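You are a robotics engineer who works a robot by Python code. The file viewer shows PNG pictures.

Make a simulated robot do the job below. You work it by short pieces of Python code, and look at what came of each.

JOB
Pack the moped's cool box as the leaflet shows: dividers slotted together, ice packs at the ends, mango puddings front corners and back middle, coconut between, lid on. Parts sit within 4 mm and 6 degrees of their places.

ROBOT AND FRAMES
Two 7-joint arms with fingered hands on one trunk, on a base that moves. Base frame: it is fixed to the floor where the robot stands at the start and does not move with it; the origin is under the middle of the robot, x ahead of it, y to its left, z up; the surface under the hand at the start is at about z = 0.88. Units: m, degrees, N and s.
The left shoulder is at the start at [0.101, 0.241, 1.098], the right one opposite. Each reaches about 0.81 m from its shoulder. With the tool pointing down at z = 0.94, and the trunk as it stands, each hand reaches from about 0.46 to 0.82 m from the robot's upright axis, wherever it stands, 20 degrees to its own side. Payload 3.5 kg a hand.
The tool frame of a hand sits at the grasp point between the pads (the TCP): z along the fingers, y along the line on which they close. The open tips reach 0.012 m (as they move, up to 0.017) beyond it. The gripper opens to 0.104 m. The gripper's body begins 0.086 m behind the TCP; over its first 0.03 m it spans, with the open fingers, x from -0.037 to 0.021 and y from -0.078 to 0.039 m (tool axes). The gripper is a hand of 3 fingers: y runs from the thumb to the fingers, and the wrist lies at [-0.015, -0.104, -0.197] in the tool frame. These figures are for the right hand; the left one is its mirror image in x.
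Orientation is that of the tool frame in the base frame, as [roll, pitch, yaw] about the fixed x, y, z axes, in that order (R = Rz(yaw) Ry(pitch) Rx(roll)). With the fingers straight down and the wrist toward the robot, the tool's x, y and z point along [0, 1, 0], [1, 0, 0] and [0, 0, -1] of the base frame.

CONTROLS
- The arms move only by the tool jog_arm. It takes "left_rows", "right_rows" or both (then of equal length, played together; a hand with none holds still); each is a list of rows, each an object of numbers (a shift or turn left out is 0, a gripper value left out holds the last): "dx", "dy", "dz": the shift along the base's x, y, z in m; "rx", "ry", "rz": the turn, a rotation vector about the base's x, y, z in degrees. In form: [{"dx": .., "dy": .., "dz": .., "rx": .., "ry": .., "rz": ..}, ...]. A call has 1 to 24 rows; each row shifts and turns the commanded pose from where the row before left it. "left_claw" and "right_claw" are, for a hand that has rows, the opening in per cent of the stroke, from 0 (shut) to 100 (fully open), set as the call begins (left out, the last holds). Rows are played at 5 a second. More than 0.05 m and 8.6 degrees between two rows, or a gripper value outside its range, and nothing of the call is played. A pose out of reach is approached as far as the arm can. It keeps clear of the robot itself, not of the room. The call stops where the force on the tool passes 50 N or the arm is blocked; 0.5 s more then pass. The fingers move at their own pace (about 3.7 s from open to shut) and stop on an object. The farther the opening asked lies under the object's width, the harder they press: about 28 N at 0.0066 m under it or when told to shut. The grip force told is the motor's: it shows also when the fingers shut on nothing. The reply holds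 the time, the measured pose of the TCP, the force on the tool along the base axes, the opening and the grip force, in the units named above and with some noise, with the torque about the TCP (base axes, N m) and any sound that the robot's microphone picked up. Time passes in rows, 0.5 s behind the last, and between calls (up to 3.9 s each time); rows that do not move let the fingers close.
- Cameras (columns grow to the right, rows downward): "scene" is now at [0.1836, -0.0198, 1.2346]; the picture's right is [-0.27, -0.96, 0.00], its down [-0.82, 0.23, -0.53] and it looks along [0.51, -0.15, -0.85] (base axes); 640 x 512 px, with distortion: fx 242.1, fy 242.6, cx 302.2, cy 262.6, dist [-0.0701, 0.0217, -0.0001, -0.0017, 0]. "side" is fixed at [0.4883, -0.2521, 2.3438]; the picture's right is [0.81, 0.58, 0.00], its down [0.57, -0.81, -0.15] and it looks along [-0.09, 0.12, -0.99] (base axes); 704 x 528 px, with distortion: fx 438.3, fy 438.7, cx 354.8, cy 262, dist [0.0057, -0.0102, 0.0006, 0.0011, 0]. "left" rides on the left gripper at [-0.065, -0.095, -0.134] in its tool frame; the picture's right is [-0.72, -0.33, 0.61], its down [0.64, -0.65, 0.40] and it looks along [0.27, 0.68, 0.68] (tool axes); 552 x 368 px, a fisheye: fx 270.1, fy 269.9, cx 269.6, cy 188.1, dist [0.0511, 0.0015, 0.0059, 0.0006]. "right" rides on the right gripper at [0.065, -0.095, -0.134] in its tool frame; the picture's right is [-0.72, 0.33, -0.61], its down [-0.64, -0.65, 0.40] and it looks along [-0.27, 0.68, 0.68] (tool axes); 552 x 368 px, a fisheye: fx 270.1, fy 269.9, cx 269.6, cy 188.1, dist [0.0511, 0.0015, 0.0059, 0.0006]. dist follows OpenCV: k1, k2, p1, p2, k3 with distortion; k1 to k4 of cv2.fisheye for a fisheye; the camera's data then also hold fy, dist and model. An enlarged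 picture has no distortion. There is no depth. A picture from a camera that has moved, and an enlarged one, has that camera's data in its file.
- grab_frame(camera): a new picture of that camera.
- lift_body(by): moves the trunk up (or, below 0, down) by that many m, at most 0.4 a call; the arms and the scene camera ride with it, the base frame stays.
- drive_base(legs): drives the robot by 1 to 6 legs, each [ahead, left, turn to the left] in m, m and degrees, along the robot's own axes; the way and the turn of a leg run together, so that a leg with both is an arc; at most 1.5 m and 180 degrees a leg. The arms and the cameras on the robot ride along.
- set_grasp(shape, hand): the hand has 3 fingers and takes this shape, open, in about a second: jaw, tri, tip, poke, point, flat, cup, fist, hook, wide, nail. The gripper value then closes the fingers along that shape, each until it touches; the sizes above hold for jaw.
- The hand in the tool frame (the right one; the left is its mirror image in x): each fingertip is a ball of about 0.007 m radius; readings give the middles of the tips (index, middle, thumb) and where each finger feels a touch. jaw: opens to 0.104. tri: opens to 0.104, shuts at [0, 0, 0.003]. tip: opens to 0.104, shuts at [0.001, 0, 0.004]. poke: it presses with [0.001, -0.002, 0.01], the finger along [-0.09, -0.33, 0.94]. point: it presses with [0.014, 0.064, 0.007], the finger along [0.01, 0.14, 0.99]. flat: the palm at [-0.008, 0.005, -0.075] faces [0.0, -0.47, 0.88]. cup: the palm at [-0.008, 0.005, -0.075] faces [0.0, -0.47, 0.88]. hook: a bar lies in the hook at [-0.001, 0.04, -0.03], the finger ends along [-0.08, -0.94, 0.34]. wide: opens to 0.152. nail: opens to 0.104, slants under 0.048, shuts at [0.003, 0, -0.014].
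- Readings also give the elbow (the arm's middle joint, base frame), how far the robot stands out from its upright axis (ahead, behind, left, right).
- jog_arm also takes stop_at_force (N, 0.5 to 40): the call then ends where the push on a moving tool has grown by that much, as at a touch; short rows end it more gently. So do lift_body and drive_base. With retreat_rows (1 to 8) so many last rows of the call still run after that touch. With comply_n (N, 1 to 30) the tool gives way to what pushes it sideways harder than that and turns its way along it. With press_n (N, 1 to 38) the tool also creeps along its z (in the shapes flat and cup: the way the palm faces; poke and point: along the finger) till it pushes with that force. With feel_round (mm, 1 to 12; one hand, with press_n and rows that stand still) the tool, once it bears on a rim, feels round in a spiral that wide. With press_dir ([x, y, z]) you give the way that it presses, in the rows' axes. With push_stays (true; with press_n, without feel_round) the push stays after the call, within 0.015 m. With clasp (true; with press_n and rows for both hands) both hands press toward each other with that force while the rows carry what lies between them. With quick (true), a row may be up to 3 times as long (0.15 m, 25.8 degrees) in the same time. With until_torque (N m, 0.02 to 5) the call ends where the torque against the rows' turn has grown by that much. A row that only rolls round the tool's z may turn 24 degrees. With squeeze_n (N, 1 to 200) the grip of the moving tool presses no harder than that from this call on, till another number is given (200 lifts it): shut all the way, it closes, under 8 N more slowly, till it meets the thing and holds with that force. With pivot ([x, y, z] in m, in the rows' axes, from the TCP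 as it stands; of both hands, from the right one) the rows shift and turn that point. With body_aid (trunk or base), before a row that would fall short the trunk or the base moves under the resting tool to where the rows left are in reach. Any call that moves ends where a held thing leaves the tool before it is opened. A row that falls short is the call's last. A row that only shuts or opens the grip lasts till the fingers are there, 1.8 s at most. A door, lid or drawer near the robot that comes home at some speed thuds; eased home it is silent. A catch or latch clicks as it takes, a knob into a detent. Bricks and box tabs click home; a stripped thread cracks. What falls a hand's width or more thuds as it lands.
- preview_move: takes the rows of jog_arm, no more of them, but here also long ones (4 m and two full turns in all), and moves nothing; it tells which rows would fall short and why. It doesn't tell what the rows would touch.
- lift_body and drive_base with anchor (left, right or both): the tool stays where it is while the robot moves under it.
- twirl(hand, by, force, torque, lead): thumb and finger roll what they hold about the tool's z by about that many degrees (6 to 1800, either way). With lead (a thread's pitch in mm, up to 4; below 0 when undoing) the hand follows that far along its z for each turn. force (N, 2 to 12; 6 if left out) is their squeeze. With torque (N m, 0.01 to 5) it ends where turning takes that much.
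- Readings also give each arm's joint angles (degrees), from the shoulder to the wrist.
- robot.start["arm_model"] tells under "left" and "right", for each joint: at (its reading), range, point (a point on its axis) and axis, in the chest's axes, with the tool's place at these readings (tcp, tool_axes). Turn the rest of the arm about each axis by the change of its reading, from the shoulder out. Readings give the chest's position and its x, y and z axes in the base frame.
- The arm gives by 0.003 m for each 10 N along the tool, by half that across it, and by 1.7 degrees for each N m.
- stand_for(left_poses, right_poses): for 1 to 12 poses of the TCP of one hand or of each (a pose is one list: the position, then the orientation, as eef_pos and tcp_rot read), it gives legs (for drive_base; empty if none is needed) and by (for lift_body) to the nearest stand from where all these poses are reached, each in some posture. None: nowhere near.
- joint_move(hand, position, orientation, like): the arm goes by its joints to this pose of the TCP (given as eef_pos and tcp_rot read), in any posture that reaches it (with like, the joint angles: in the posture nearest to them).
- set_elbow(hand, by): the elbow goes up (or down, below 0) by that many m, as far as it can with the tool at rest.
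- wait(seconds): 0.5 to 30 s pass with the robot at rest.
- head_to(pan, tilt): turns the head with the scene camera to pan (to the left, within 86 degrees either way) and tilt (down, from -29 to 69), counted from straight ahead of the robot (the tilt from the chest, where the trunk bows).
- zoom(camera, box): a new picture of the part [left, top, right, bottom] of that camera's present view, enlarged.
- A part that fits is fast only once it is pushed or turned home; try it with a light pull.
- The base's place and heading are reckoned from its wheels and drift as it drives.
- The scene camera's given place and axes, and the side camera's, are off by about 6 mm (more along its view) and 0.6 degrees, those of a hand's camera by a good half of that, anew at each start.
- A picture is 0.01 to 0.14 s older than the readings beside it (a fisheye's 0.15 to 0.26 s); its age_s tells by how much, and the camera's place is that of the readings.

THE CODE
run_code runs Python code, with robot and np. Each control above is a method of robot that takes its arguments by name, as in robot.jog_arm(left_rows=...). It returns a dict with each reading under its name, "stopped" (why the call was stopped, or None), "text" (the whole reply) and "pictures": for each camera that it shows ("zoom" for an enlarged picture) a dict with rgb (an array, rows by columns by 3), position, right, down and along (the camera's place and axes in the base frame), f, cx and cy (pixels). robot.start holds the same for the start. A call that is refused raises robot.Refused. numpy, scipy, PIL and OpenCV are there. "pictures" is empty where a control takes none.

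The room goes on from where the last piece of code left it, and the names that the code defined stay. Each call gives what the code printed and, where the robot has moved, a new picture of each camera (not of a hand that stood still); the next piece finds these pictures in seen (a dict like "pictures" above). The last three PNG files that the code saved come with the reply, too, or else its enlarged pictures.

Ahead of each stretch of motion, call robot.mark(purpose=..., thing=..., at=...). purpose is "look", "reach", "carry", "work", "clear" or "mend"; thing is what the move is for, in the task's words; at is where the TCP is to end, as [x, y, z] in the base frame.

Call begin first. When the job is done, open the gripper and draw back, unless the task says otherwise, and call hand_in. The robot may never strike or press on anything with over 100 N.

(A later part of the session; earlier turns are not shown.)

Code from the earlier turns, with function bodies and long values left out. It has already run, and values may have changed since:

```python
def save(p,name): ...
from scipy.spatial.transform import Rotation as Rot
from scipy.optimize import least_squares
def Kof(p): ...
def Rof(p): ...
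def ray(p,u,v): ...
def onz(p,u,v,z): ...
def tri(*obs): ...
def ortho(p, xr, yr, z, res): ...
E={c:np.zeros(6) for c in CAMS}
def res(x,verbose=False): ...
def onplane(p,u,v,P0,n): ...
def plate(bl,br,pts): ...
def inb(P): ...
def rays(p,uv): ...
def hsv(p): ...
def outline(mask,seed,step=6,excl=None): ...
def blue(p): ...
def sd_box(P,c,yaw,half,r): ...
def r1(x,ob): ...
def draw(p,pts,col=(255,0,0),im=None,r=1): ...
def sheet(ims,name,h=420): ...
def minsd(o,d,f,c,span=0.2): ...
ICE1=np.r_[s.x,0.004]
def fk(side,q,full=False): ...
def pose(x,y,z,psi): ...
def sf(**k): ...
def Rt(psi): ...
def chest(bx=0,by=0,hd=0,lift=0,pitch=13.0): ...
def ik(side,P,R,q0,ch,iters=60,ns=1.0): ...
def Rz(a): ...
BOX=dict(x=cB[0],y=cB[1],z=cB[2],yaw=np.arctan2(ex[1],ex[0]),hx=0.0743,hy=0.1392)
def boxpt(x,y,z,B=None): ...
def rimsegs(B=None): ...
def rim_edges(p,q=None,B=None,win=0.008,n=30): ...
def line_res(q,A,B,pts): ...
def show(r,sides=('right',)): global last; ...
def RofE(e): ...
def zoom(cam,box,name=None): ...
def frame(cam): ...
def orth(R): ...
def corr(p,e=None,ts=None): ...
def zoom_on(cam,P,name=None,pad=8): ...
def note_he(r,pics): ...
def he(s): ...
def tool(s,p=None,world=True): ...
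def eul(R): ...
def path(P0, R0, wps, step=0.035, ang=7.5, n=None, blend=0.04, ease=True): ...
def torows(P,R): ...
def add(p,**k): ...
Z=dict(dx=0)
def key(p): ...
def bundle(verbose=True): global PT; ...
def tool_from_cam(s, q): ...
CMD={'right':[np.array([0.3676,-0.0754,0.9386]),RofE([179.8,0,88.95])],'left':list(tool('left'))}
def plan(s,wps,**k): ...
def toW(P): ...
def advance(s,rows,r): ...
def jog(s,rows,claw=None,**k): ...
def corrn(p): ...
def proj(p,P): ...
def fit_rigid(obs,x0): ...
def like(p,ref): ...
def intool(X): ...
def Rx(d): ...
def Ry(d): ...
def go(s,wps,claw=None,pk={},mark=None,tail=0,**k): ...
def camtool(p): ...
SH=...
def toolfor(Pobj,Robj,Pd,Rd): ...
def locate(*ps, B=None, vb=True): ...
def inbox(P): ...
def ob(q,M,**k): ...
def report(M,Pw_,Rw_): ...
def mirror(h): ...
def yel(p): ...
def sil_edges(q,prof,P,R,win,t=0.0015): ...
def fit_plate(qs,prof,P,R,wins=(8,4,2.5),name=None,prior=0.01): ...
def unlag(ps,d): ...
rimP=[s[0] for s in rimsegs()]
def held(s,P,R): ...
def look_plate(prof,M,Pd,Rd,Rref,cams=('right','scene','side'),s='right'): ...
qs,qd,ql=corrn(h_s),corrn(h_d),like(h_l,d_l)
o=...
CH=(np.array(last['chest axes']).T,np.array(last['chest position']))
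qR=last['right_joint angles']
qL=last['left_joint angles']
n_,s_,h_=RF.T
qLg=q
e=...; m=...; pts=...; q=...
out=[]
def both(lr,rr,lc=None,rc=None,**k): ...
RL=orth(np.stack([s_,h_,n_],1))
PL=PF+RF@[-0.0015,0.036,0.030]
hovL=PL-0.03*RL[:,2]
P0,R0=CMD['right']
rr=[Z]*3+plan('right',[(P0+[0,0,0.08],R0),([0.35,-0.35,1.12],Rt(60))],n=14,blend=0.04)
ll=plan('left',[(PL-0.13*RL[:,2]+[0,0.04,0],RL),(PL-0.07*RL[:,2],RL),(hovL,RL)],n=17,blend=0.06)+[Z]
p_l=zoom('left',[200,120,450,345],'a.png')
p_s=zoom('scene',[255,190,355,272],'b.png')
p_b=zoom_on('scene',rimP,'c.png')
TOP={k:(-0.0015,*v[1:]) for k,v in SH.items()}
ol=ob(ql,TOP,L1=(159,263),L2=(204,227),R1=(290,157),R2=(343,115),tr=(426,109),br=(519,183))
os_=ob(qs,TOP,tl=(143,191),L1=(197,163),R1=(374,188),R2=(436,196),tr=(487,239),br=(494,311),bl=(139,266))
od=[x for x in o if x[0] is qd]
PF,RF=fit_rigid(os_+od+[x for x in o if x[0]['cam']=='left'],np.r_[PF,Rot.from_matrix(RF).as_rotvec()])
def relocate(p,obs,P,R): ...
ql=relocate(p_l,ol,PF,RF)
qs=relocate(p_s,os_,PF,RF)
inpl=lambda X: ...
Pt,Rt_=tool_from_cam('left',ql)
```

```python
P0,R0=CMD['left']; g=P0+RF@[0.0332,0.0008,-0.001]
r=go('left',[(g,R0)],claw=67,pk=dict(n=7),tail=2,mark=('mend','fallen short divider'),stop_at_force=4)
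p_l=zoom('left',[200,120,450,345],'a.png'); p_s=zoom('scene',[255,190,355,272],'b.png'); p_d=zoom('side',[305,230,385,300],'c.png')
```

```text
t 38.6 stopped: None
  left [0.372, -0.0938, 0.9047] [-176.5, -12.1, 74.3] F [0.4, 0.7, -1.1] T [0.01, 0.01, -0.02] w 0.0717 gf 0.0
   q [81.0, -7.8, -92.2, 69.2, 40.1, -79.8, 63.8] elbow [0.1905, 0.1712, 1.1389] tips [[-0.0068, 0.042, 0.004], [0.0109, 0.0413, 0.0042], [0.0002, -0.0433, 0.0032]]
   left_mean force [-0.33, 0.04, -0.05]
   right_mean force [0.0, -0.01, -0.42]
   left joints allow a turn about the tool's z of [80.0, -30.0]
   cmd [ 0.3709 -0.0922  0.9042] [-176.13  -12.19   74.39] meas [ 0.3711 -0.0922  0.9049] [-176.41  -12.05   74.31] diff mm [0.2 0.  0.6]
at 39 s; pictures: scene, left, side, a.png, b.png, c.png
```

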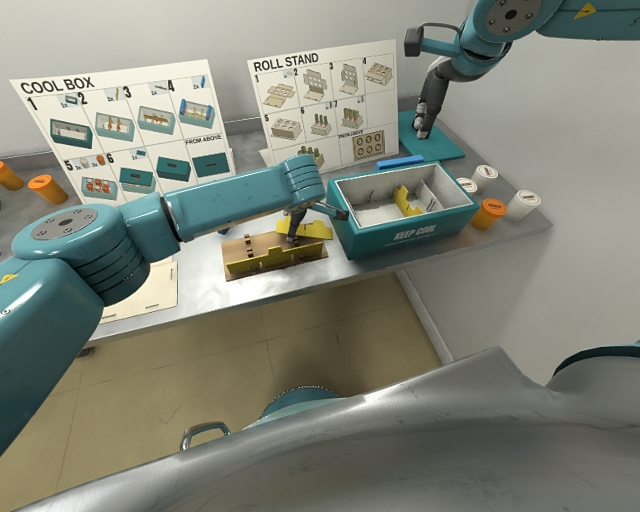

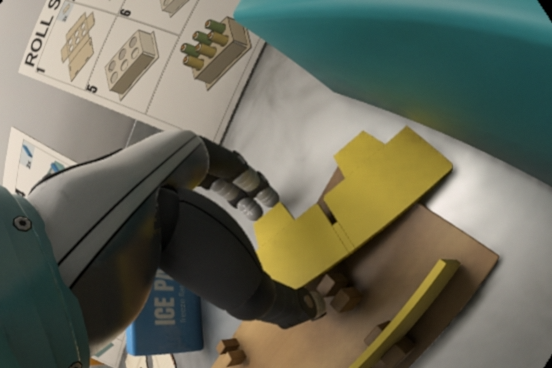

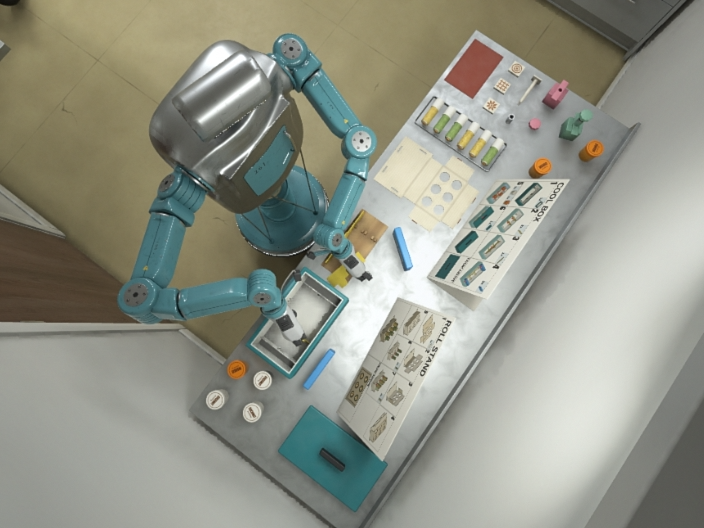

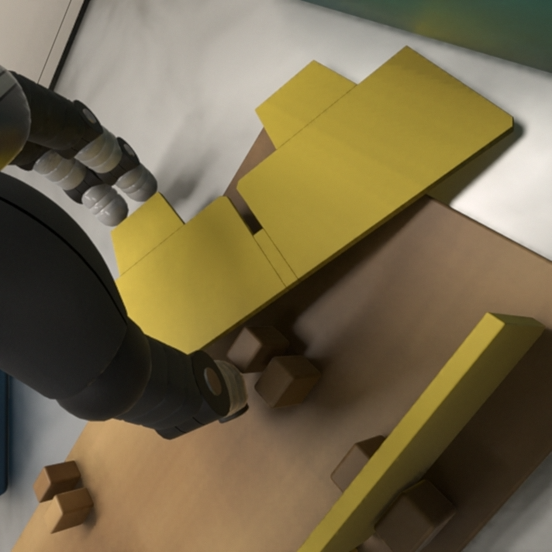

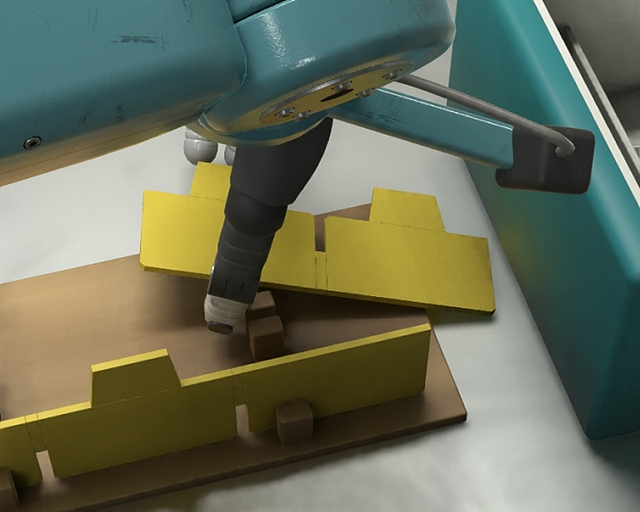

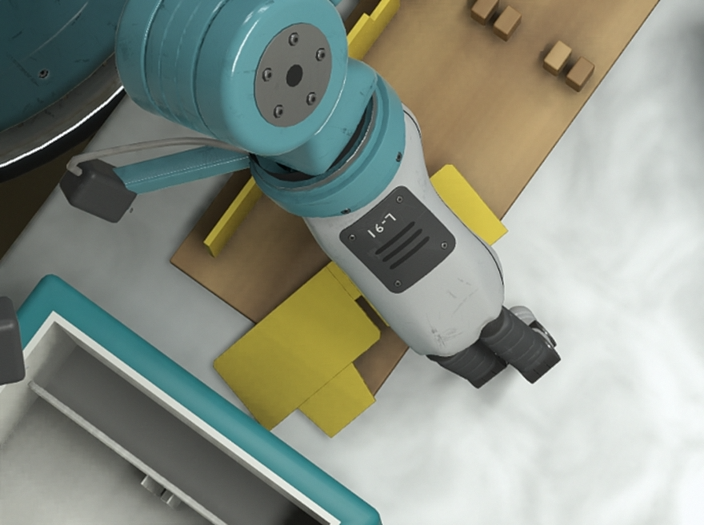

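```python
ol=ob(None,TOP,L1=(111,232),L2=(161,191),R1=(255,109),R2=(315,60),tr=(407,45),br=(514,121))
ql=relocate(p_l,ol,PF,RF); qs=relocate(p_s,os_,PF,RF)
for nm,oo in dict(mid=[(ql,113,210),(qs,200,146)],idx=[(ql,143,186),(qs,241,152)],thumb=[(ql,221,389),(qs,226,306)]).items():
    X,rs=tri(*oo); print(nm,inpl(X),rs)
Pt,Rt_=tool_from_cam('left',ql); print('tool',Pt,eul(Rt_),inpl(Pt)); print([inpl(Rt_@t+Pt) for t in np.array(last['left_fingertips'])])
```

```text
[-2.9 -0.9  0.8  0.3 -1.  -1.8] [ 1.4 -0.7 -1.6  0.   0.4  0.9 -0.7 -0.6 -0.5  0.5  0.7 -0.2]
[ 1.1 -0.8  2.1 -0.3 -2.7  1.2] [ 0.2  0.3 -0.4 -0.4 -0.2 -0.2 -1.   0.7  0.1 -0.4  0.5  0.5  0.7 -0.5]
mid [ 2.4 47.9 72.7] [0.0006, 0.0006]
idx [ 2.5 30.9 72.3] [0.0009, 0.0009]
thumb [  0.8  35.9 -12.6] [0.0004, 0.0004]
tool [ 0.3733 -0.0909  0.9069] [-176.51  -12.02   74.4 ] [-1.3 39.5 31.1]
[array([ 2.7, 32.7, 73.1]), array([ 3. , 50.4, 72.4]), array([  1.9,  39.7, -12.2])]
at 39 s; pictures: none, as the robot has not moved
```

```python
d=RF@[-0.0008,-0.002,0]
r=jog('left',[dict(dx=d[0],dy=d[1],dz=d[2])]+[Z]*7,claw=0,squeeze_n=6)
p_l=zoom('left',[200,120,450,345],'a.png'); p_s=zoom('scene',[255,190,355,272],'b.png')
```

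```text
t 40.7 stopped: None
  left [0.3716, -0.0959, 0.9063] [-176.5, -12.1, 74.3] F [0.1, 0.8, 1.4] T [0.02, 0.02, 0.0] w 0.0444 gf 6.2
   q [81.1, -8.2, -92.1, 68.9, 40.2, -79.9, 63.7] elbow [0.1909, 0.1698, 1.142] tips [[-0.0061, 0.027, 0.0041], [0.0108, 0.0247, 0.0033], [0.0011, -0.0341, 0.0027]]
   left_mean force [-0.18, 0.86, 0.08]
   left_touch [[-0.0079, 0.0303, -0.0105], None, [0.0, -0.0303, 0.001]]
   right_mean force [-0.22, 0.04, -0.08]
   left joints allow a turn about the tool's z of [80.0, -30.0]
   cmd [ 0.3704 -0.0943  0.9046] [-176.13  -12.19   74.39] meas [ 0.3711 -0.0949  0.9063] [-176.48  -12.09   74.38] diff mm [ 0.7 -0.6  1.7]
at 41 s; pictures: scene, left, side, a.png, b.png
```

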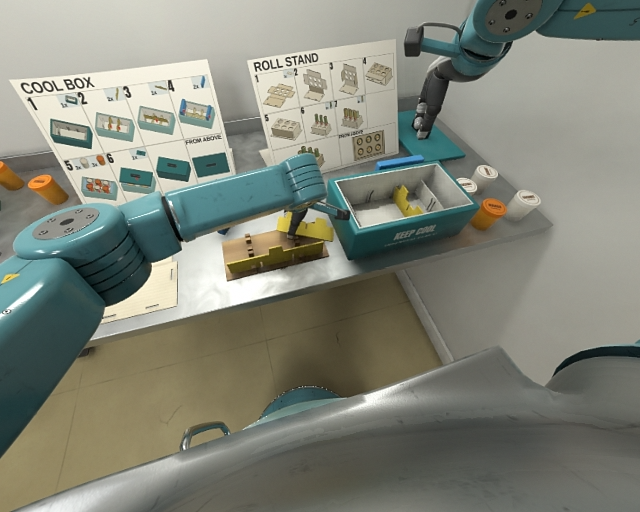

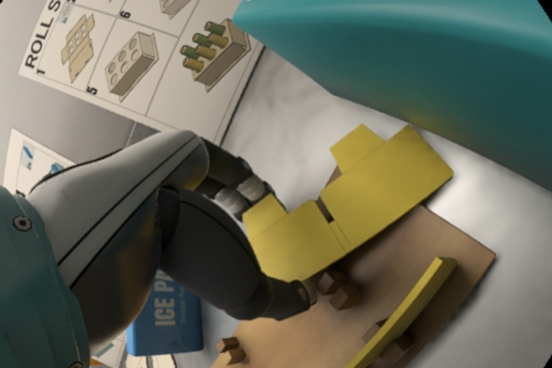

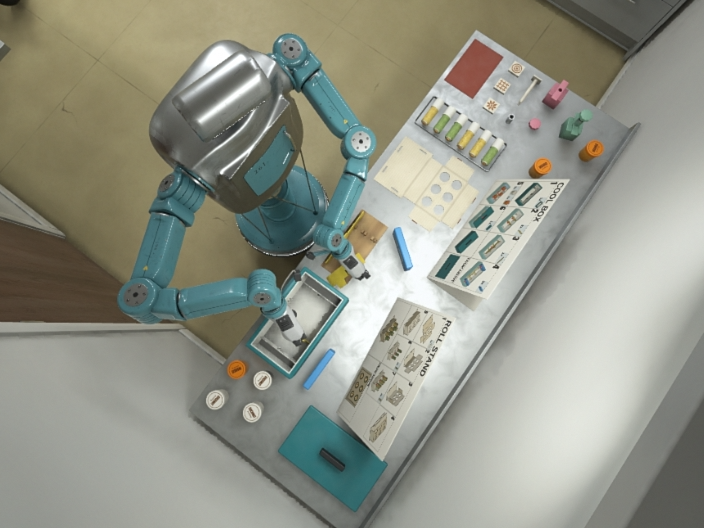

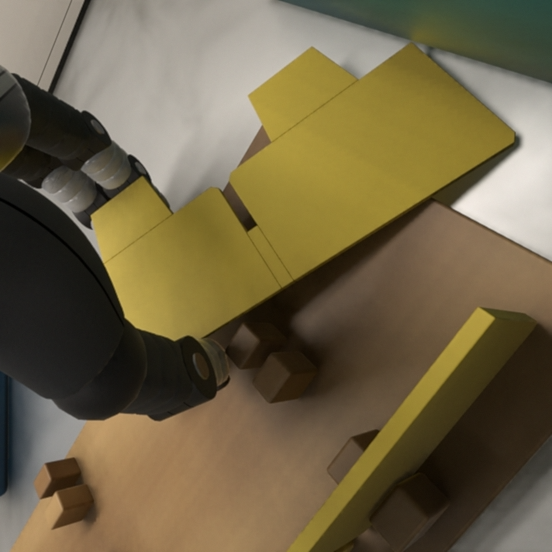

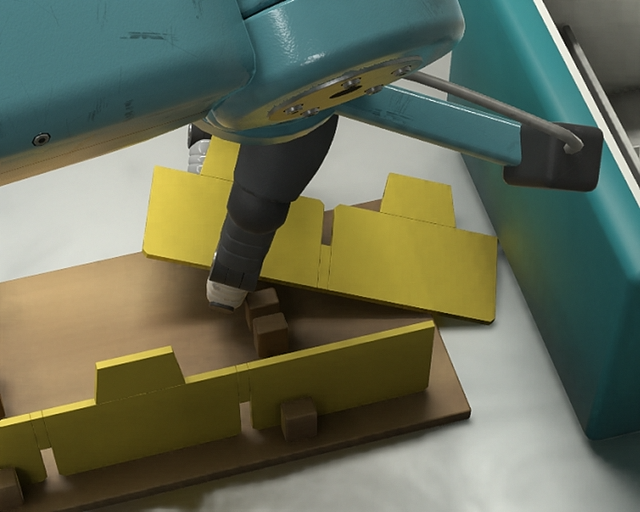

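```python
robot.mark(purpose='mend',thing='fallen short divider',at=[0.371,-0.088,0.927])
r=jog('left',[dict(dz=0.002,dy=0.001)]+[dict(dz=0.0036,dy=0.001)]*5+[dict(dz=0.002),Z])
p_l=zoom('left',[200,120,450,345],'a.png'); p_s=zoom('scene',[255,190,355,272],'b.png')
```

```text
t 42.4 stopped: None
  left [0.3731, -0.0903, 0.9275] [-176.5, -12.1, 74.2] F [0.7, -0.9, -1.2] T [0.06, 0.02, -0.01] w 0.0442 gf 5.7
   q [82.9, -6.8, -90.3, 71.7, 41.4, -82.2, 63.1] elbow [0.1989, 0.1736, 1.1489] tips [[-0.0061, 0.0263, 0.0033], [0.0114, 0.0244, 0.0036], [-0.0002, -0.0335, 0.0029]]
   left_touch [[-0.0082, 0.0296, -0.0123], None, [0.0002, -0.0297, -0.0001]]
   left joints allow a turn about the tool's z of [80.0, -40.0]
   cmd [ 0.3704 -0.0883  0.9266] [-176.13  -12.19   74.39] meas [ 0.3724 -0.0893  0.9278] [-176.57  -12.     74.35] diff mm [ 2.  -1.   1.2]
at 42 s; pictures: scene, left, side, a.png, b.png
```

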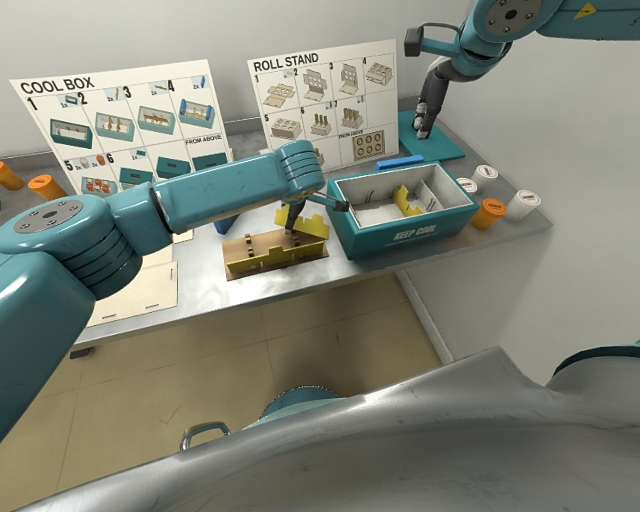

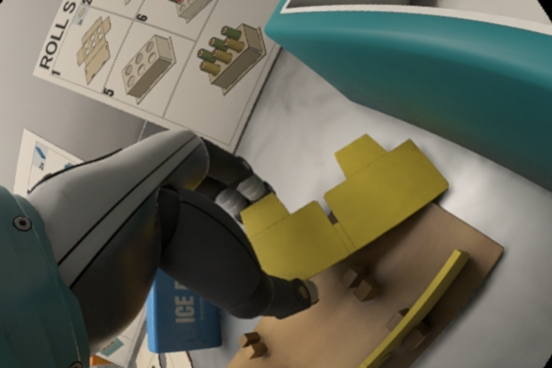

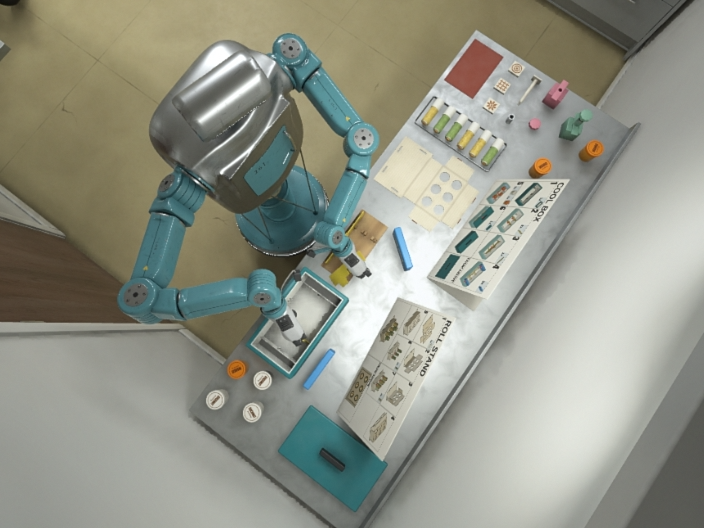

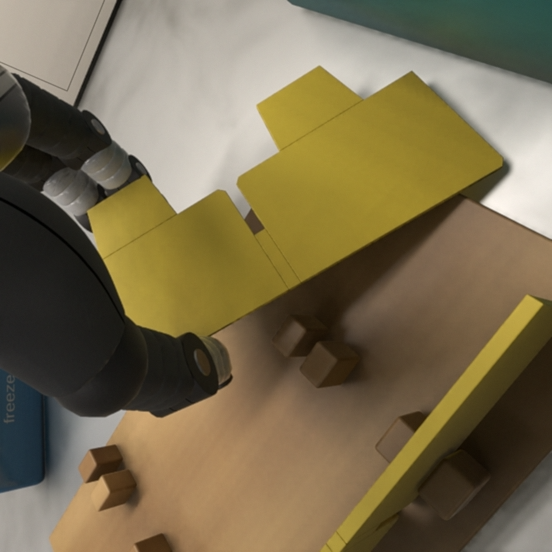

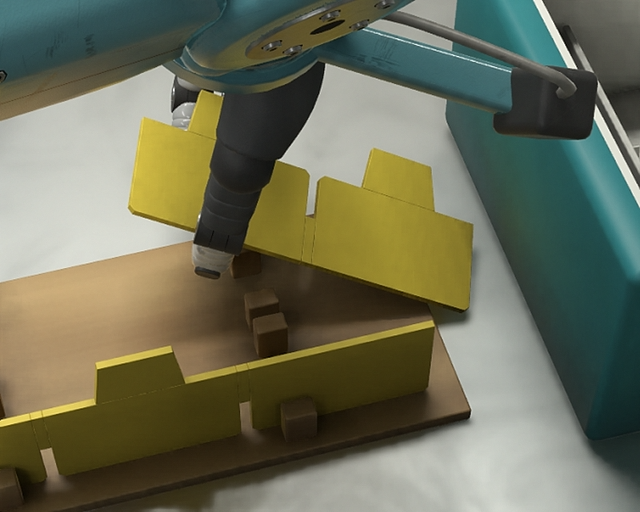

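```python
locate(zoom_on('scene',rimP)); qs=corrn(p_s); ql=corr(p_l,E['left']+[-0.002,-0.0005,0,0,0,0])
oo=ob(qs,TOP,tl=(142,118),L1=(199,91),R1=(373,148),R2=(431,167),tr=(473,224),br=(470,305),bl=(128,209))+ob(ql,TOP,L1=(87,211),L2=(148,175),R1=(257,105),R2=(320,65),tr=(412,70),br=(504,162))
PF,RF=fit_rigid(oo,np.r_[PF,Rot.from_matrix(RF).as_rotvec()]); print(PF,RF)
cm=np.array([0.0015,-0.0695,0.0005]); C0=RF@cm+PF; print('corner',C0)
CMD['left']=[np.array([0.3720,-0.0888,0.9278]),RofE([-176.5,-12.05,74.33])]
PdL,RdL=held('left',PF,RF); print(PdL,RdL)
for t in last['left_touch']:
    if t: print('touch in plate',np.round(RdL.T@(t-PdL)*1000,1))
def spheres(s,P,R,w):
    S=[(0,-w,0.004,.008),(0,-w*0.9-0.012,-0.017,.010),(0,-w*0.6-0.023,-0.033,.011),(-0.001,-0.038-0.3*(w-0.018),-0.05,.013),(0,-0.04,-0.08,.022)]
    for a,b in ((0.006,0.008),(-0.011,-0.016)): S+=[(a,w,0.004,.008),(a,w+0.008,-0.01,.010),(b,w*0.75+0.018,-0.036,.012),(b,w*0.4+0.02,-0.057,.012),(b,0.022,-0.078,.014)]
    S+=[(-0.008,0,-0.1,.03),(-0.008,-0.04,-0.115,.033),(-0.015,-0.071,-0.153,.042),(-0.015,-0.104,-0.197,.055),(0.067,-0.1,-0.14,.022),(0.035,-0.095,-0.15,.01)]
    S=np.array(S)
    if s=='left': S[:,0]*=-1
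    return S[:,:3]@R.T+P,S[:,3]
ZT=0.8815
OBST={'box':([BOX['x'],BOX['y'],0.932],BOX['yaw'],[0.0865,0.151,0.051]),'long':([0.2875,-0.04,0.905],-0.02,[0.0015,0.107,0.021]),'longtab':([0.2875,-0.04,0.93],-0.02,[0.0015,0.017,0.016]),'tray':([0.327,-0.04,0.883],-0.02,[0.055,0.12,0.003]),'ice1':([0.4655,0.036,0.92],ICE1[2],[0.069,0.011,0.039]),'table':([0.53,0,0.86],0,[0.325,1,0.0215]),
'b1':([0.3275,-0.095,0.892],0,[0.01,0.0055,0.006]),'b2':([0.3675,-0.095,0.892],0,[0.01,0.0055,0.006]),'b3':([0.3275,0.015,0.892],0,[0.01,0.0055,0.006]),'b4':([0.3675,0.015,0.892],0,[0.01,0.0055,0.006])}
def clear(sp,skip=()):
    c,r=sp; d={k:sd_box(c,np.array(o[0]),o[1],o[2],0.001)-r for k,o in OBST.items() if k not in skip}; k=min(d,key=lambda k:d[k].min()); return round(float(d[k].min()),4),k,int(d[k].argmin())
def plateR(phi,sig,gam): return Rz(np.radians(phi))@Rx(sig)@Ry(90-gam)
print('now',Rot.from_matrix(RF).as_euler('ZXY',degrees=True),clear(spheres('left',*CMD['left'],0.03)))
Rgr=np.array([[0,1,0],[1,0,0],[0,0,-1.]]); Pgr=np.array([0.002,-0.031,0.041])
qR=last['right_joint angles']; qL=last['left_joint angles']; out=[]
for C in [C0,np.array([0.33,-0.165,C0[2]]),np.array([0.335,-0.14,0.886])]:
  for phi in (-20,-10,0):
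    for sig in (14,22):
      for gam in (45,55,65):
        R=plateR(phi,sig,gam); P=C-R@cm; Pl,Rl=toolfor(P,R,PdL,RdL); Pr,Rr=R@Pgr+P,R@Rgr
        sl=spheres('left',Pl,Rl,0.03); sr=spheres('right',Pr,Rr,0.017); dd=(np.linalg.norm(sl[0][:,None]-sr[0],axis=2)-sl[1][:,None]-sr[1]).min()
        a=ik('left',Pl,Rl,qL,CH,iters=30); b=ik('right',Pr,Rr,qR,CH,iters=30)
        print(np.round(C[:2],3),phi,sig,gam,clear(sl),clear(sr),'hands %.3f'%dd,'m',round(a[1]),round(b[1]),'e %.3f'%(a[2]+b[2]))
```

```text
locate scene [[(0, 24), (1, 30), (2, 30), (3, 30)]] [-0.1 -0.2  0.2 -0.1 -0.2  0.4] rms 0.06
res [-0.5 -0.1  0.6 -0.4 -0.4 -0.9 -0.  -0.9  0.7 -1.2 -1.8  2.7  0.7 -1.3  2.8  0.8 -1.   0.3 -0.9  0.8 -0.2  0.1 -0.1 -0.   1.  -0.9]
[ 0.3364 -0.1146  0.9142] [[ 0.2763  0.2682  0.9229]
 [ 0.3311  0.8749 -0.3534]
 [-0.9023  0.4032  0.1529]]
corner [ 0.3186 -0.1751  0.8849]
[-0.0365 -0.0269  0.0077] [[ 0.1964  0.9789 -0.0571]
 [ 0.2351  0.0095  0.9719]
 [ 0.9519 -0.2043 -0.2283]]
touch in plate [-0.2 32.4 57.9]
touch in plate [-0.9 37.5 -3. ]
now [-17.0456  23.7781  80.3826] (0.0222, 'b1', 0)
[ 0.319 -0.175] -20 14 45 (0.009, 'b2', 0) (-0.0246, 'box', 15) hands 0.039 m 36 44 e 0.000
[ 0.319 -0.175] -20 14 55 (-0.0029, 'longtab', 4) (-0.0171, 'box', 14) hands 0.039 m 38 48 e 0.000
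[ 0.319 -0.175] -20 14 65 (-0.0158, 'longtab', 4) (-0.0116, 'box', 14) hands 0.039 m 40 43 e 0.000
[ 0.319 -0.175] -20 22 45 (0.0179, 'b2', 0) (-0.0248, 'box', 15) hands 0.039 m 32 42 e 0.000
[ 0.319 -0.175] -20 22 55 (0.0108, 'longtab', 4) (-0.0256, 'box', 14) hands 0.039 m 35 52 e 0.000
[ 0.319 -0.175] -20 22 65 (-0.0012, 'longtab', 4) (-0.0172, 'box', 13) hands 0.039 m 38 40 e 0.000
[ 0.319 -0.175] -10 14 45 (-0.0011, 'longtab', 3) (-0.0152, 'box', 15) hands 0.039 m 32 36 e 0.000
[ 0.319 -0.175] -10 14 55 (-0.0068, 'longtab', 3) (-0.0053, 'box', 15) hands 0.039 m 34 47 e 0.000
[ 0.319 -0.175] -10 14 65 (-0.0112, 'longtab', 3) (-0.0027, 'box', 14) hands 0.039 m 36 44 e 0.000
[ 0.319 -0.175] -10 22 45 (0.0111, 'longtab', 3) (-0.0248, 'box', 15) hands 0.039 m 27 30 e 0.000
[ 0.319 -0.175] -10 22 55 (0.0028, 'longtab', 3) (-0.0145, 'box', 14) hands 0.039 m 30 43 e 0.000
[ 0.319 -0.175] -10 22 65 (-0.004, 'longtab', 3) (-0.0129, 'box', 14) hands 0.039 m 33 43 e 0.000
[ 0.319 -0.175] 0 14 45 (-0.0044, 'long', 2) (0.0015, 'box', 15) hands 0.039 m 21 26 e 0.000
[ 0.319 -0.175] 0 14 55 (-0.0093, 'long', 2) (0.0043, 'box', 15) hands 0.039 m 22 38 e 0.000
[ 0.319 -0.175] 0 14 65 (-0.0082, 'long', 2) (0.0093, 'box', 14) hands 0.039 m 26 46 e 0.000
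[ 0.319 -0.175] 0 22 45 (0.0029, 'long', 1) (-0.0125, 'box', 15) hands 0.039 m 17 20 e 0.000
[ 0.319 -0.175] 0 22 55 (-0.0001, 'long', 1) (-0.0073, 'box', 15) hands 0.039 m 18 31 e 0.000
[ 0.319 -0.175] 0 22 65 (-0.0019, 'long', 1) (-0.0047, 'box', 14) hands 0.039 m 21 43 e 0.000
[ 0.33  -0.165] -20 14 45 (0.0124, 'tray', 0) (-0.0193, 'box', 15) hands 0.039 m 37 43 e 0.000
[ 0.33  -0.165] -20 14 55 (0.0035, 'longtab', 4) (-0.007, 'box', 15) hands 0.039 m 40 48 e 0.000
[ 0.33  -0.165] -20 14 65 (-0.0086, 'longtab', 4) (-0.0042, 'box', 14) hands 0.039 m 41 46 e 0.000
[ 0.33  -0.165] -20 22 45 (0.0221, 'b2', 0) (-0.0247, 'box', 15) hands 0.039 m 34 41 e 0.000
[ 0.33  -0.165] -20 22 55 (0.013, 'longtab', 4) (-0.0184, 'box', 14) hands 0.039 m 37 53 e 0.000
[ 0.33  -0.165] -20 22 65 (0.0006, 'longtab', 4) (-0.0129, 'box', 14) hands 0.039 m 39 43 e 0.000
[ 0.33  -0.165] -10 14 45 (0.0064, 'longtab', 4) (-0.0037, 'box', 15) hands 0.039 m 34 35 e 0.000
[ 0.33  -0.165] -10 14 55 (-0.0045, 'longtab', 4) (0.0014, 'box', 15) hands 0.039 m 36 47 e 0.000
[ 0.33  -0.165] -10 14 65 (-0.0123, 'longtab', 4) (0.0073, 'box', 14) hands 0.039 m 37 48 e 0.000
[ 0.33  -0.165] -10 22 45 (0.0126, 'longtab', 3) (-0.0169, 'box', 15) hands 0.039 m 29 29 e 0.000
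[ 0.33  -0.165] -10 22 55 (0.004, 'longtab', 3) (-0.0088, 'box', 15) hands 0.039 m 32 42 e 0.000
[ 0.33  -0.165] -10 22 65 (-0.0023, 'longtab', 3) (-0.0064, 'box', 14) hands 0.039 m 35 46 e 0.000
[ 0.33  -0.165] 0 14 45 (-0.0097, 'longtab', 3) (0.0106, 'tray', 10) hands 0.039 m 23 25 e 0.000
[ 0.33  -0.165] 0 14 55 (-0.0118, 'longtab', 3) (0.0128, 'box', 15) hands 0.039 m 25 37 e 0.000
[ 0.33  -0.165] 0 14 65 (-0.0081, 'longtab', 3) (0.0175, 'box', 15) hands 0.039 m 28 49 e 0.000
[ 0.33  -0.165] 0 22 45 (0.0045, 'longtab', 2) (-0.0009, 'box', 15) hands 0.039 m 19 18 e 0.000
[ 0.33  -0.165] 0 22 55 (-0.0004, 'longtab', 3) (-0.001, 'box', 15) hands 0.039 m 20 30 e 0.000
[ 0.33  -0.165] 0 22 65 (-0.0049, 'longtab', 3) (0.0053, 'box', 15) hands 0.039 m 24 43 e 0.000
[ 0.335 -0.14 ] -20 14 45 (0.0134, 'tray', 0) (0.0043, 'box', 15) hands 0.039 m 42 43 e 0.000
[ 0.335 -0.14 ] -20 14 55 (0.0084, 'longtab', 4) (0.011, 'box', 15) hands 0.039 m 42 48 e 0.000
[ 0.335 -0.14 ] -20 14 65 (-0.0005, 'longtab', 4) (0.0206, 'box', 14) hands 0.039 m 44 48 e 0.000
[ 0.335 -0.14 ] -20 22 45 (0.0277, 'tray', 0) (-0.0097, 'box', 15) hands 0.039 m 38 43 e 0.000
[ 0.335 -0.14 ] -20 22 55 (0.016, 'longtab', 4) (-0.0016, 'box', 15) hands 0.039 m 41 53 e 0.000
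[ 0.335 -0.14 ] -20 22 65 (0.0037, 'longtab', 4) (0.0074, 'box', 14) hands 0.039 m 41 44 e 0.000
[ 0.335 -0.14 ] -10 14 45 (0.0088, 'longtab', 4) (0.0063, 'b2', 5) hands 0.039 m 38 36 e 0.000
[ 0.335 -0.14 ] -10 14 55 (-0.0033, 'longtab', 4) (0.012, 'b2', 5) hands 0.039 m 40 47 e 0.000
[ 0.335 -0.14 ] -10 14 65 (-0.013, 'longtab', 4) (0.0175, 'b2', 5) hands 0.039 m 41 50 e 0.000
[ 0.335 -0.14 ] -10 22 45 (0.0159, 'longtab', 3) (0.0071, 'box', 15) hands 0.039 m 33 31 e 0.000
[ 0.335 -0.14 ] -10 22 55 (0.0081, 'longtab', 3) (0.0083, 'box', 15) hands 0.039 m 37 45 e 0.000
[ 0.335 -0.14 ] -10 22 65 (0.0003, 'longtab', 4) (0.0149, 'box', 15) hands 0.039 m 40 48 e 0.000
[ 0.335 -0.14 ] 0 14 45 (-0.0063, 'longtab', 3) (0.0038, 'b2', 5) hands 0.039 m 24 25 e 0.000
[ 0.335 -0.14 ] 0 14 55 (-0.0123, 'longtab', 3) (0.0102, 'b2', 5) hands 0.039 m 26 38 e 0.000
[ 0.335 -0.14 ] 0 14 65 (-0.0126, 'longtab', 3) (0.0159, 'b2', 5) hands 0.039 m 30 51 e 0.000
[ 0.335 -0.14 ] 0 22 45 (0.0046, 'longtab', 2) (0.0096, 'b2', 5) hands 0.039 m 20 20 e 0.000
[ 0.335 -0.14 ] 0 22 55 (-0.0036, 'longtab', 3) (0.016, 'b2', 5) hands 0.039 m 21 32 e 0.000
[ 0.335 -0.14 ] 0 22 65 (-0.0111, 'longtab', 3) (0.0218, 'b2', 5) hands 0.039 m 24 45 e 0.000
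at 42 s; pictures: 231_zoom.png
```

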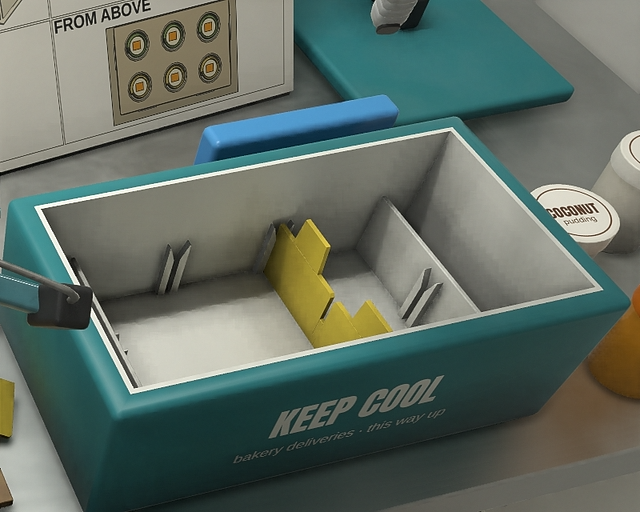

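```python
out=[]
for C in [np.array([x,y,0.8865]) for x in (0.35,0.36,0.372) for y in (-0.135,)]:
  for phi in (-20,-14,-8):
    for sig in (20,24):
      for gam in (52,60,68):
        R=plateR(phi,sig,gam); P=C-R@cm; Pl,Rl=toolfor(P,R,PdL,RdL); Pr,Rr=R@Pgr+P,R@Rgr
        sl=spheres('left',Pl,Rl,0.03); sr=spheres('right',Pr,Rr,0.017)
        a=ik('left',Pl,Rl,qL,CH,iters=30); b=ik('right',Pr,Rr,qR,CH,iters=30); b2=ik('right',Pr+0.05*R[:,2],Rr,qR,CH,iters=30)
        out.append((min(clear(sl)[0],clear(sr)[0]),C[:2],phi,sig,gam,clear(sl),clear(sr),'m',round(a[1]),round(b[1]),round(b2[1]),'lwrist',np.round(a[3][5],2)))
out.sort(key=lambda t:-t[0])
for t in out[:12]: print(*t)
```

```text
0.0241 [ 0.372 -0.135] -8 24 52 (0.0313, 'longtab', 4) (0.0241, 'box', 15) m 34 29 21 lwrist [ 0.21 -0.    1.04]
0.0233 [ 0.372 -0.135] -8 20 52 (0.0246, 'tray', 0) (0.0233, 'table', 10) m 36 31 24 lwrist [0.21 0.01 1.04]
0.0228 [ 0.372 -0.135] -14 20 52 (0.0271, 'tray', 0) (0.0228, 'box', 15) m 39 39 32 lwrist [0.22 0.02 1.04]
0.0192 [ 0.36  -0.135] -8 20 52 (0.0192, 'longtab', 4) (0.0233, 'table', 10) m 37 35 27 lwrist [0.2  0.01 1.04]
0.0192 [ 0.372 -0.135] -14 20 60 (0.0236, 'longtab', 16) (0.0192, 'box', 15) m 41 52 46 lwrist [0.21 0.03 1.01]
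0.018 [ 0.372 -0.135] -8 24 60 (0.021, 'longtab', 4) (0.018, 'box', 15) m 37 41 35 lwrist [0.2  0.01 1.02]
0.0178 [ 0.372 -0.135] -20 20 68 (0.0178, 'long', 17) (0.0185, 'box', 14) m 44 52 52 lwrist [0.23 0.06 0.99]
0.017 [ 0.36  -0.135] -8 24 52 (0.0242, 'longtab', 4) (0.017, 'box', 15) m 35 32 25 lwrist [ 0.2  -0.    1.04]
0.0168 [ 0.372 -0.135] -8 20 60 (0.0168, 'longtab', 4) (0.0255, 'box', 15) m 38 43 38 lwrist [0.2  0.02 1.01]
0.0165 [ 0.36  -0.135] -20 20 68 (0.0165, 'longtab', 16) (0.0172, 'box', 14) m 45 49 50 lwrist [0.22 0.06 0.99]
0.0162 [ 0.36  -0.135] -14 20 60 (0.0166, 'longtab', 4) (0.0162, 'box', 15) m 41 53 48 lwrist [0.2  0.03 1.01]
0.0162 [ 0.372 -0.135] -14 24 52 (0.0335, 'tray', 0) (0.0162, 'box', 15) m 37 37 30 lwrist [0.22 0.01 1.04]
at 42 s; pictures: none, as the robot has not moved
```

```python
e0=Rot.from_matrix(RF).as_euler('ZXY',degrees=True); a0=np.r_[C0,e0[0],e0[1],90-e0[2]]; a1=np.r_[0.367,-0.135,0.8875,-11,22,56]
n=22; w=np.ones(n); w[0]=w[-1]=0.4; w[1]=w[-2]=0.8; T=np.r_[0,np.cumsum(w)/w.sum()]
Ps=[];Rs=[]
edge=np.array([(0.0015,s,h) for s in np.linspace(-0.069,0.069,40) for h in (0,0.01,0.02,0.04)])
for t in T:
    a=a0+(a1-a0)*t; R=plateR(*a[3:]); P=a[:3]-R@cm; Pl,Rl=toolfor(P,R,PdL,RdL); Ps.append(Pl); Rs.append(Rl)
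    if len(Ps)%3==2 or t==1: print(round(t,2),Pl,clear(spheres('left',Pl,Rl,0.03)),clear((edge@R.T+P,np.zeros(len(edge))),skip=('tray','table')))
ll=torows(np.array(Ps),Rot.from_matrix(Rs)); Ptg,Rtg=P,R
Pr,Rr=R@Pgr+P,R@Rgr
PP,RR=path(*CMD['right'],[(Pr+0.17*R[:,2]+[-0.03,0,0.02],Rr),(Pr+0.075*R[:,2],Rr)],n=22,blend=0.08); rr=torows(PP,RR)
print([clear(spheres('right',p,r_.as_matrix(),0.017))[0] for p,r_ in zip(PP,RR)])
def handgap(Pl,Rl,wl,Pr,Rr,wr):
    sl=spheres('left',Pl,Rl,wl); sr=spheres('right',Pr,Rr,wr); return round((np.linalg.norm(sl[0][:,None]-sr[0],axis=2)-sl[1][:,None]-sr[1]).min(),3)
print(min(handgap(Ps[i],Rs[i],0.03,PP[i],RR[i].as_matrix(),0.017) for i in range(23)))
print(robot.preview_move(left_rows=ll,right_rows=rr)['text'])
```

```text
0.02 [ 0.3727 -0.088   0.9282] (0.0226, 'b1', 0) (0.0117, 'box', 3)
0.16 [ 0.3777 -0.0826  0.9307] (0.0252, 'b2', 0) (0.0165, 'box', 3)
0.3 [ 0.3827 -0.0768  0.9334] (0.0276, 'b2', 0) (0.0171, 'b2', 76)
0.45 [ 0.3874 -0.0708  0.9361] (0.0301, 'tray', 0) (0.0128, 'b2', 68)
0.6 [ 0.3918 -0.0647  0.9386] (0.0297, 'tray', 0) (0.0094, 'b2', 60)
0.75 [ 0.3959 -0.0586  0.941 ] (0.0293, 'tray', 0) (0.0071, 'b2', 52)
0.89 [ 0.3997 -0.0523  0.9432] (0.0288, 'longtab', 4) (0.0051, 'b2', 48)
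1.0 [ 0.4023 -0.0477  0.9447] (0.025, 'longtab', 4) (0.0034, 'b2', 40)
[0.125, 0.1232, 0.1197, 0.1162, 0.1127, 0.1092, 0.1058, 0.1023, 0.0989, 0.0955, 0.0924, 0.0898, 0.0877, 0.0854, 0.0811, 0.0748, 0.0672, 0.0582, 0.0486, 0.0415, 0.0385, 0.0403, 0.0423]
0.059
every row is in reach
left fingertips at the last pose, as now bent (base frame): [[0.421, -0.065, 0.958], [0.425, -0.048, 0.96], [0.382, -0.037, 0.921]]
right fingertips at the last pose, as now bent (base frame): [[0.445, -0.141, 0.98], [0.442, -0.157, 0.974], [0.415, -0.149, 0.997]]
at 42 s; pictures: scene, side
```

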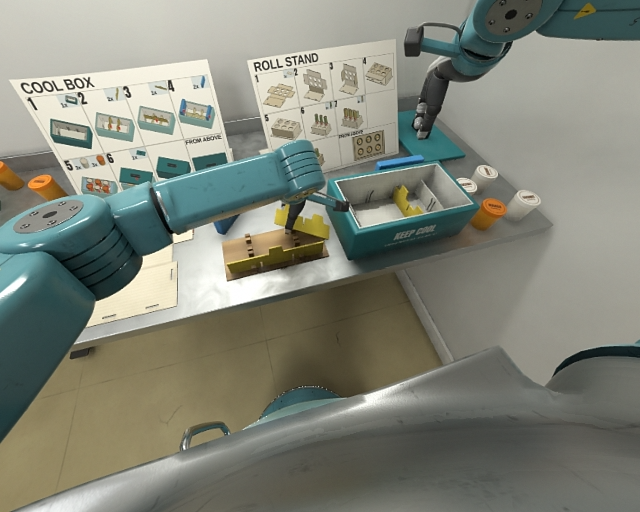

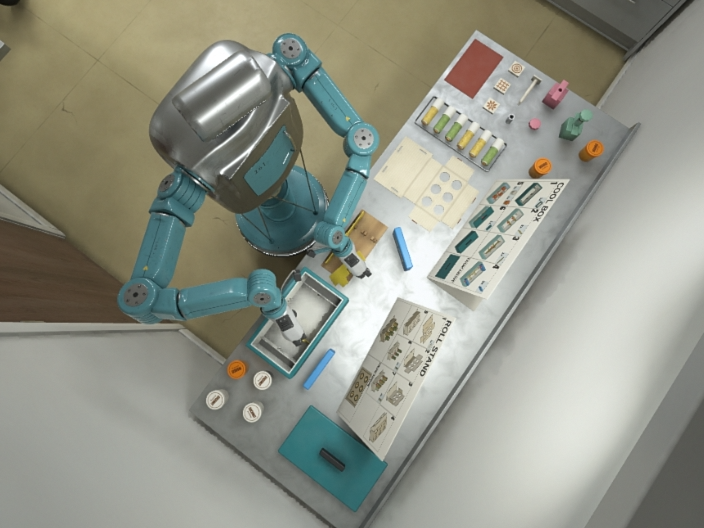

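```python
robot.mark(purpose='mend',thing='fallen short divider',at=list(Ps[-1]))
r=both(ll+[Z],rr+[Z],rc=22)
p_l=zoom('left',[200,120,450,345],'a.png'); p_r=zoom('right',[70,140,320,350],'b.png'); p_s=zoom('scene',[235,170,355,266],'c.png')
```

```text
t 47.2 stopped: None
  left [0.4028, -0.0481, 0.9449] [140.2, -12.7, 71.1] F [-0.3, 0.2, -0.6] T [-0.02, 0.0, -0.01] w 0.0442 gf 6.1
   q [78.6, 12.9, -106.6, 99.6, -12.6, -73.7, 90.7] elbow [0.1902, 0.2768, 1.1179] tips [[-0.0061, 0.0263, 0.0033], [0.0114, 0.0244, 0.0036], [-0.0002, -0.0335, 0.0029]]
  right [0.4331, -0.1478, 0.9887] [-145.8, -22.2, 79.1] F [0.6, 0.4, -0.4] T [-0.02, -0.02, 0.02] w 0.0236 gf 0.0
   q [99.6, 29.0, -103.1, 60.1, -65.6, 65.0, -143.2] elbow [0.1867, -0.3602, 1.2246] tips [[0.0057, 0.0182, 0.0032], [-0.0111, 0.0185, 0.0041], [-0.0004, -0.0199, 0.0026]]
   left_touch [[-0.0077, 0.03, -0.0117], None, [0.0001, -0.0286, -0.0003]]
   left joints allow a turn about the tool's z of [170.0, -130.0]
   right joints allow a turn about the tool's z of [50.0, -20.0]
   cmd [ 0.4023 -0.0477  0.9447] [139.86 -12.77  71.29] meas [ 0.4019 -0.0475  0.9447] [140.21 -12.71  71.21] diff mm [-0.5  0.2  0. ]
   cmd [ 0.4308 -0.1475  0.9904] [-146.  -22.   79.] meas [ 0.4329 -0.1476  0.989 ] [-145.85  -22.25   79.23] diff mm [ 2.1 -0.2 -1.4]
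at 47 s; pictures: scene, right, left, side, a.png, b.png, c.png
```

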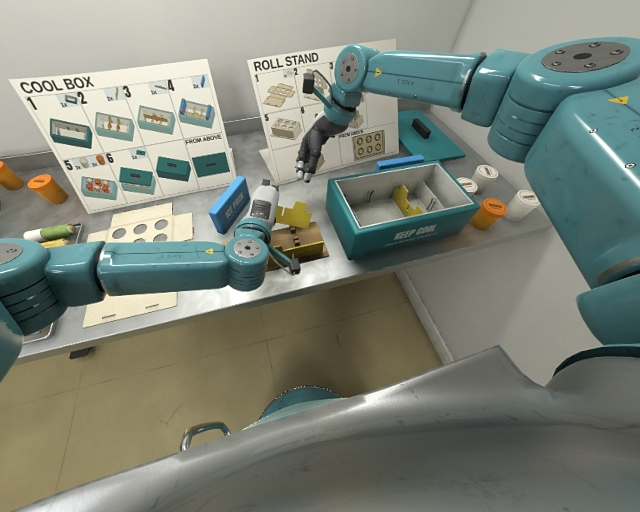

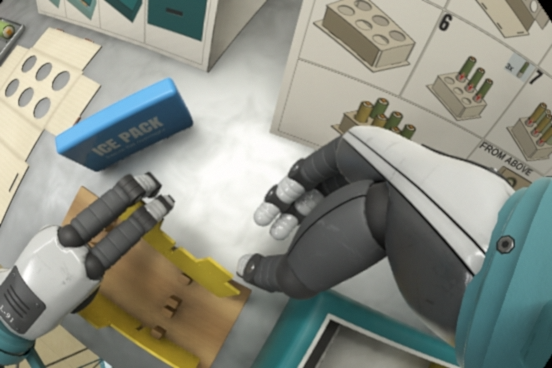

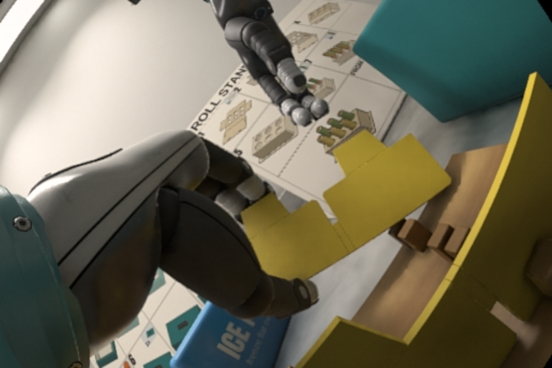

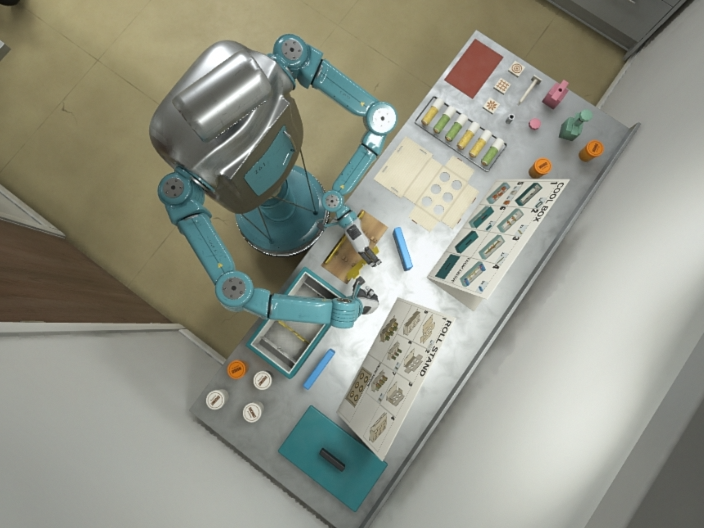

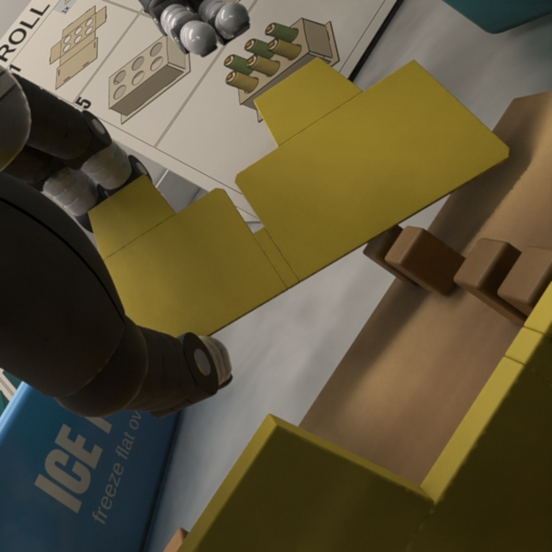

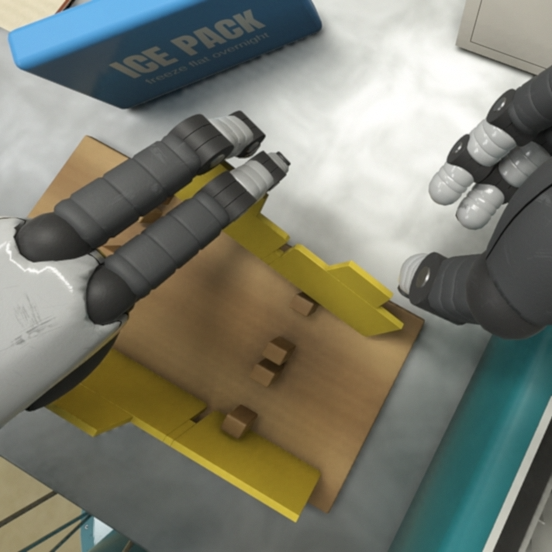

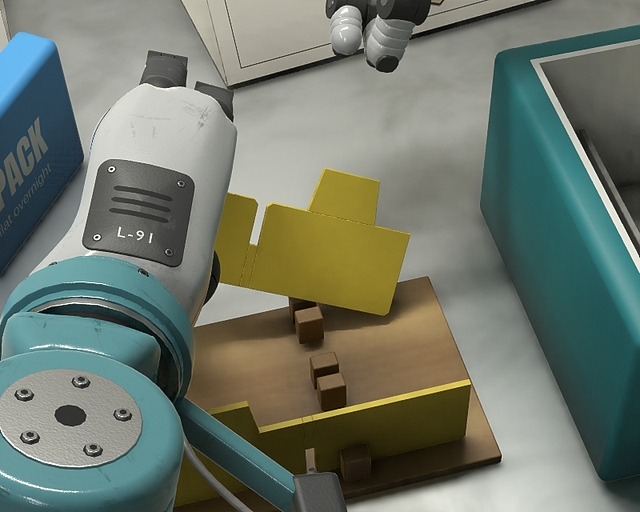

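```python
locate(zoom_on('scene',rimP)); qs=corrn(p_s); ql=corr(p_l,E['left']+[-0.002,-0.0005,0,0,0,0]); qr=corr(p_r)
o_s=ob(qs,TOP,R1=(326,168),R2=(380,183),tr=(410,235),br=(389,315)); o_l=ob(ql,TOP,L1=(89,211),L2=(147,175),R1=(254,99),R2=(317,57),tr=(414,59),br=(511,154))
o_r=ob(qr,SH,R1=(351,262),R2=(391,296),tr=(401,327),br=(365,337),R0=(328,269),sb=(278,251))
PF,RF=fit_rigid(o_s+o_l+o_r,np.r_[Ptg,Rot.from_matrix(Rtg).as_rotvec()]); print(PF,Rot.from_matrix(RF).as_euler('ZXY',degrees=True),'corner',RF@cm+PF)
ql=relocate(p_l,o_l,PF,RF); qs=relocate(p_s,o_s,PF,RF); qr=relocate(p_r,o_r,PF,RF)
for nm,oo in dict(idx=[(qr,444,191),(ql,200,39),(qs,346,39)],mid=[(qr,474,215),(ql,231,20)]).items():
    X,rs=tri(*oo); print(nm,inpl(X),rs)
Pt,Rt_=tool_from_cam('right',qr); print('tool',Pt,eul(Rt_),inpl(Pt),eul(RF.T@Rt_))
```

```text
locate scene [[(0, 30), (1, 30), (2, 30), (3, 30)]] [-0.1 -0.4  0.1 -0.3 -0.2  0.4] rms 0.06
res [ 1.5 -0.1  2.2 -1.8  2.1 -1.1 -0.7 -1.2  2.7  1.3  0.  -0.1  0.3  3.3  1.2  2.1 -2.1  3.3 -4.5  1.3  0.3  3.1  2.7  3.9  2.5  3.3  0.3  2.2  0.5  0.4 -3.
  1.2]
[ 0.3776 -0.0718  0.9134] [-13.6244  20.2762  34.0328] corner [ 0.3637 -0.1354  0.8889]
[-1.1 -0.2  2.1 -0.3 -1.6  0.7] [ 0.7  1.  -2.  -1.3  0.   1.6  2.2 -0.8 -0.2  0.4 -0.7 -0.7]
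[ 0.6 -0.1  0.5  1.1 -1.   3.6] [-0.   1.4  0.9 -1.   1.1 -0.2 -2.  -0.2]
[ 2.3 -0.  -6.7  3.9 -1.7  1.2] [-0.5  1.4  1.   1.2  0.7 -0.  -0.5 -1.   0.8 -1.8 -1.6 -0.1]
idx [ 24.2 -24.4 114.4] [0.001, 0.0008, 0.0009]
mid [ 25.8 -41.  115.2] [0.0013, 0.0013]
tool [ 0.4333 -0.1504  0.996 ] [-145.97  -22.48   79.24] [  4.6 -30.7 123.1] [-178.97   -0.36   93.43]
at 47 s; pictures: 243_zoom.png
```

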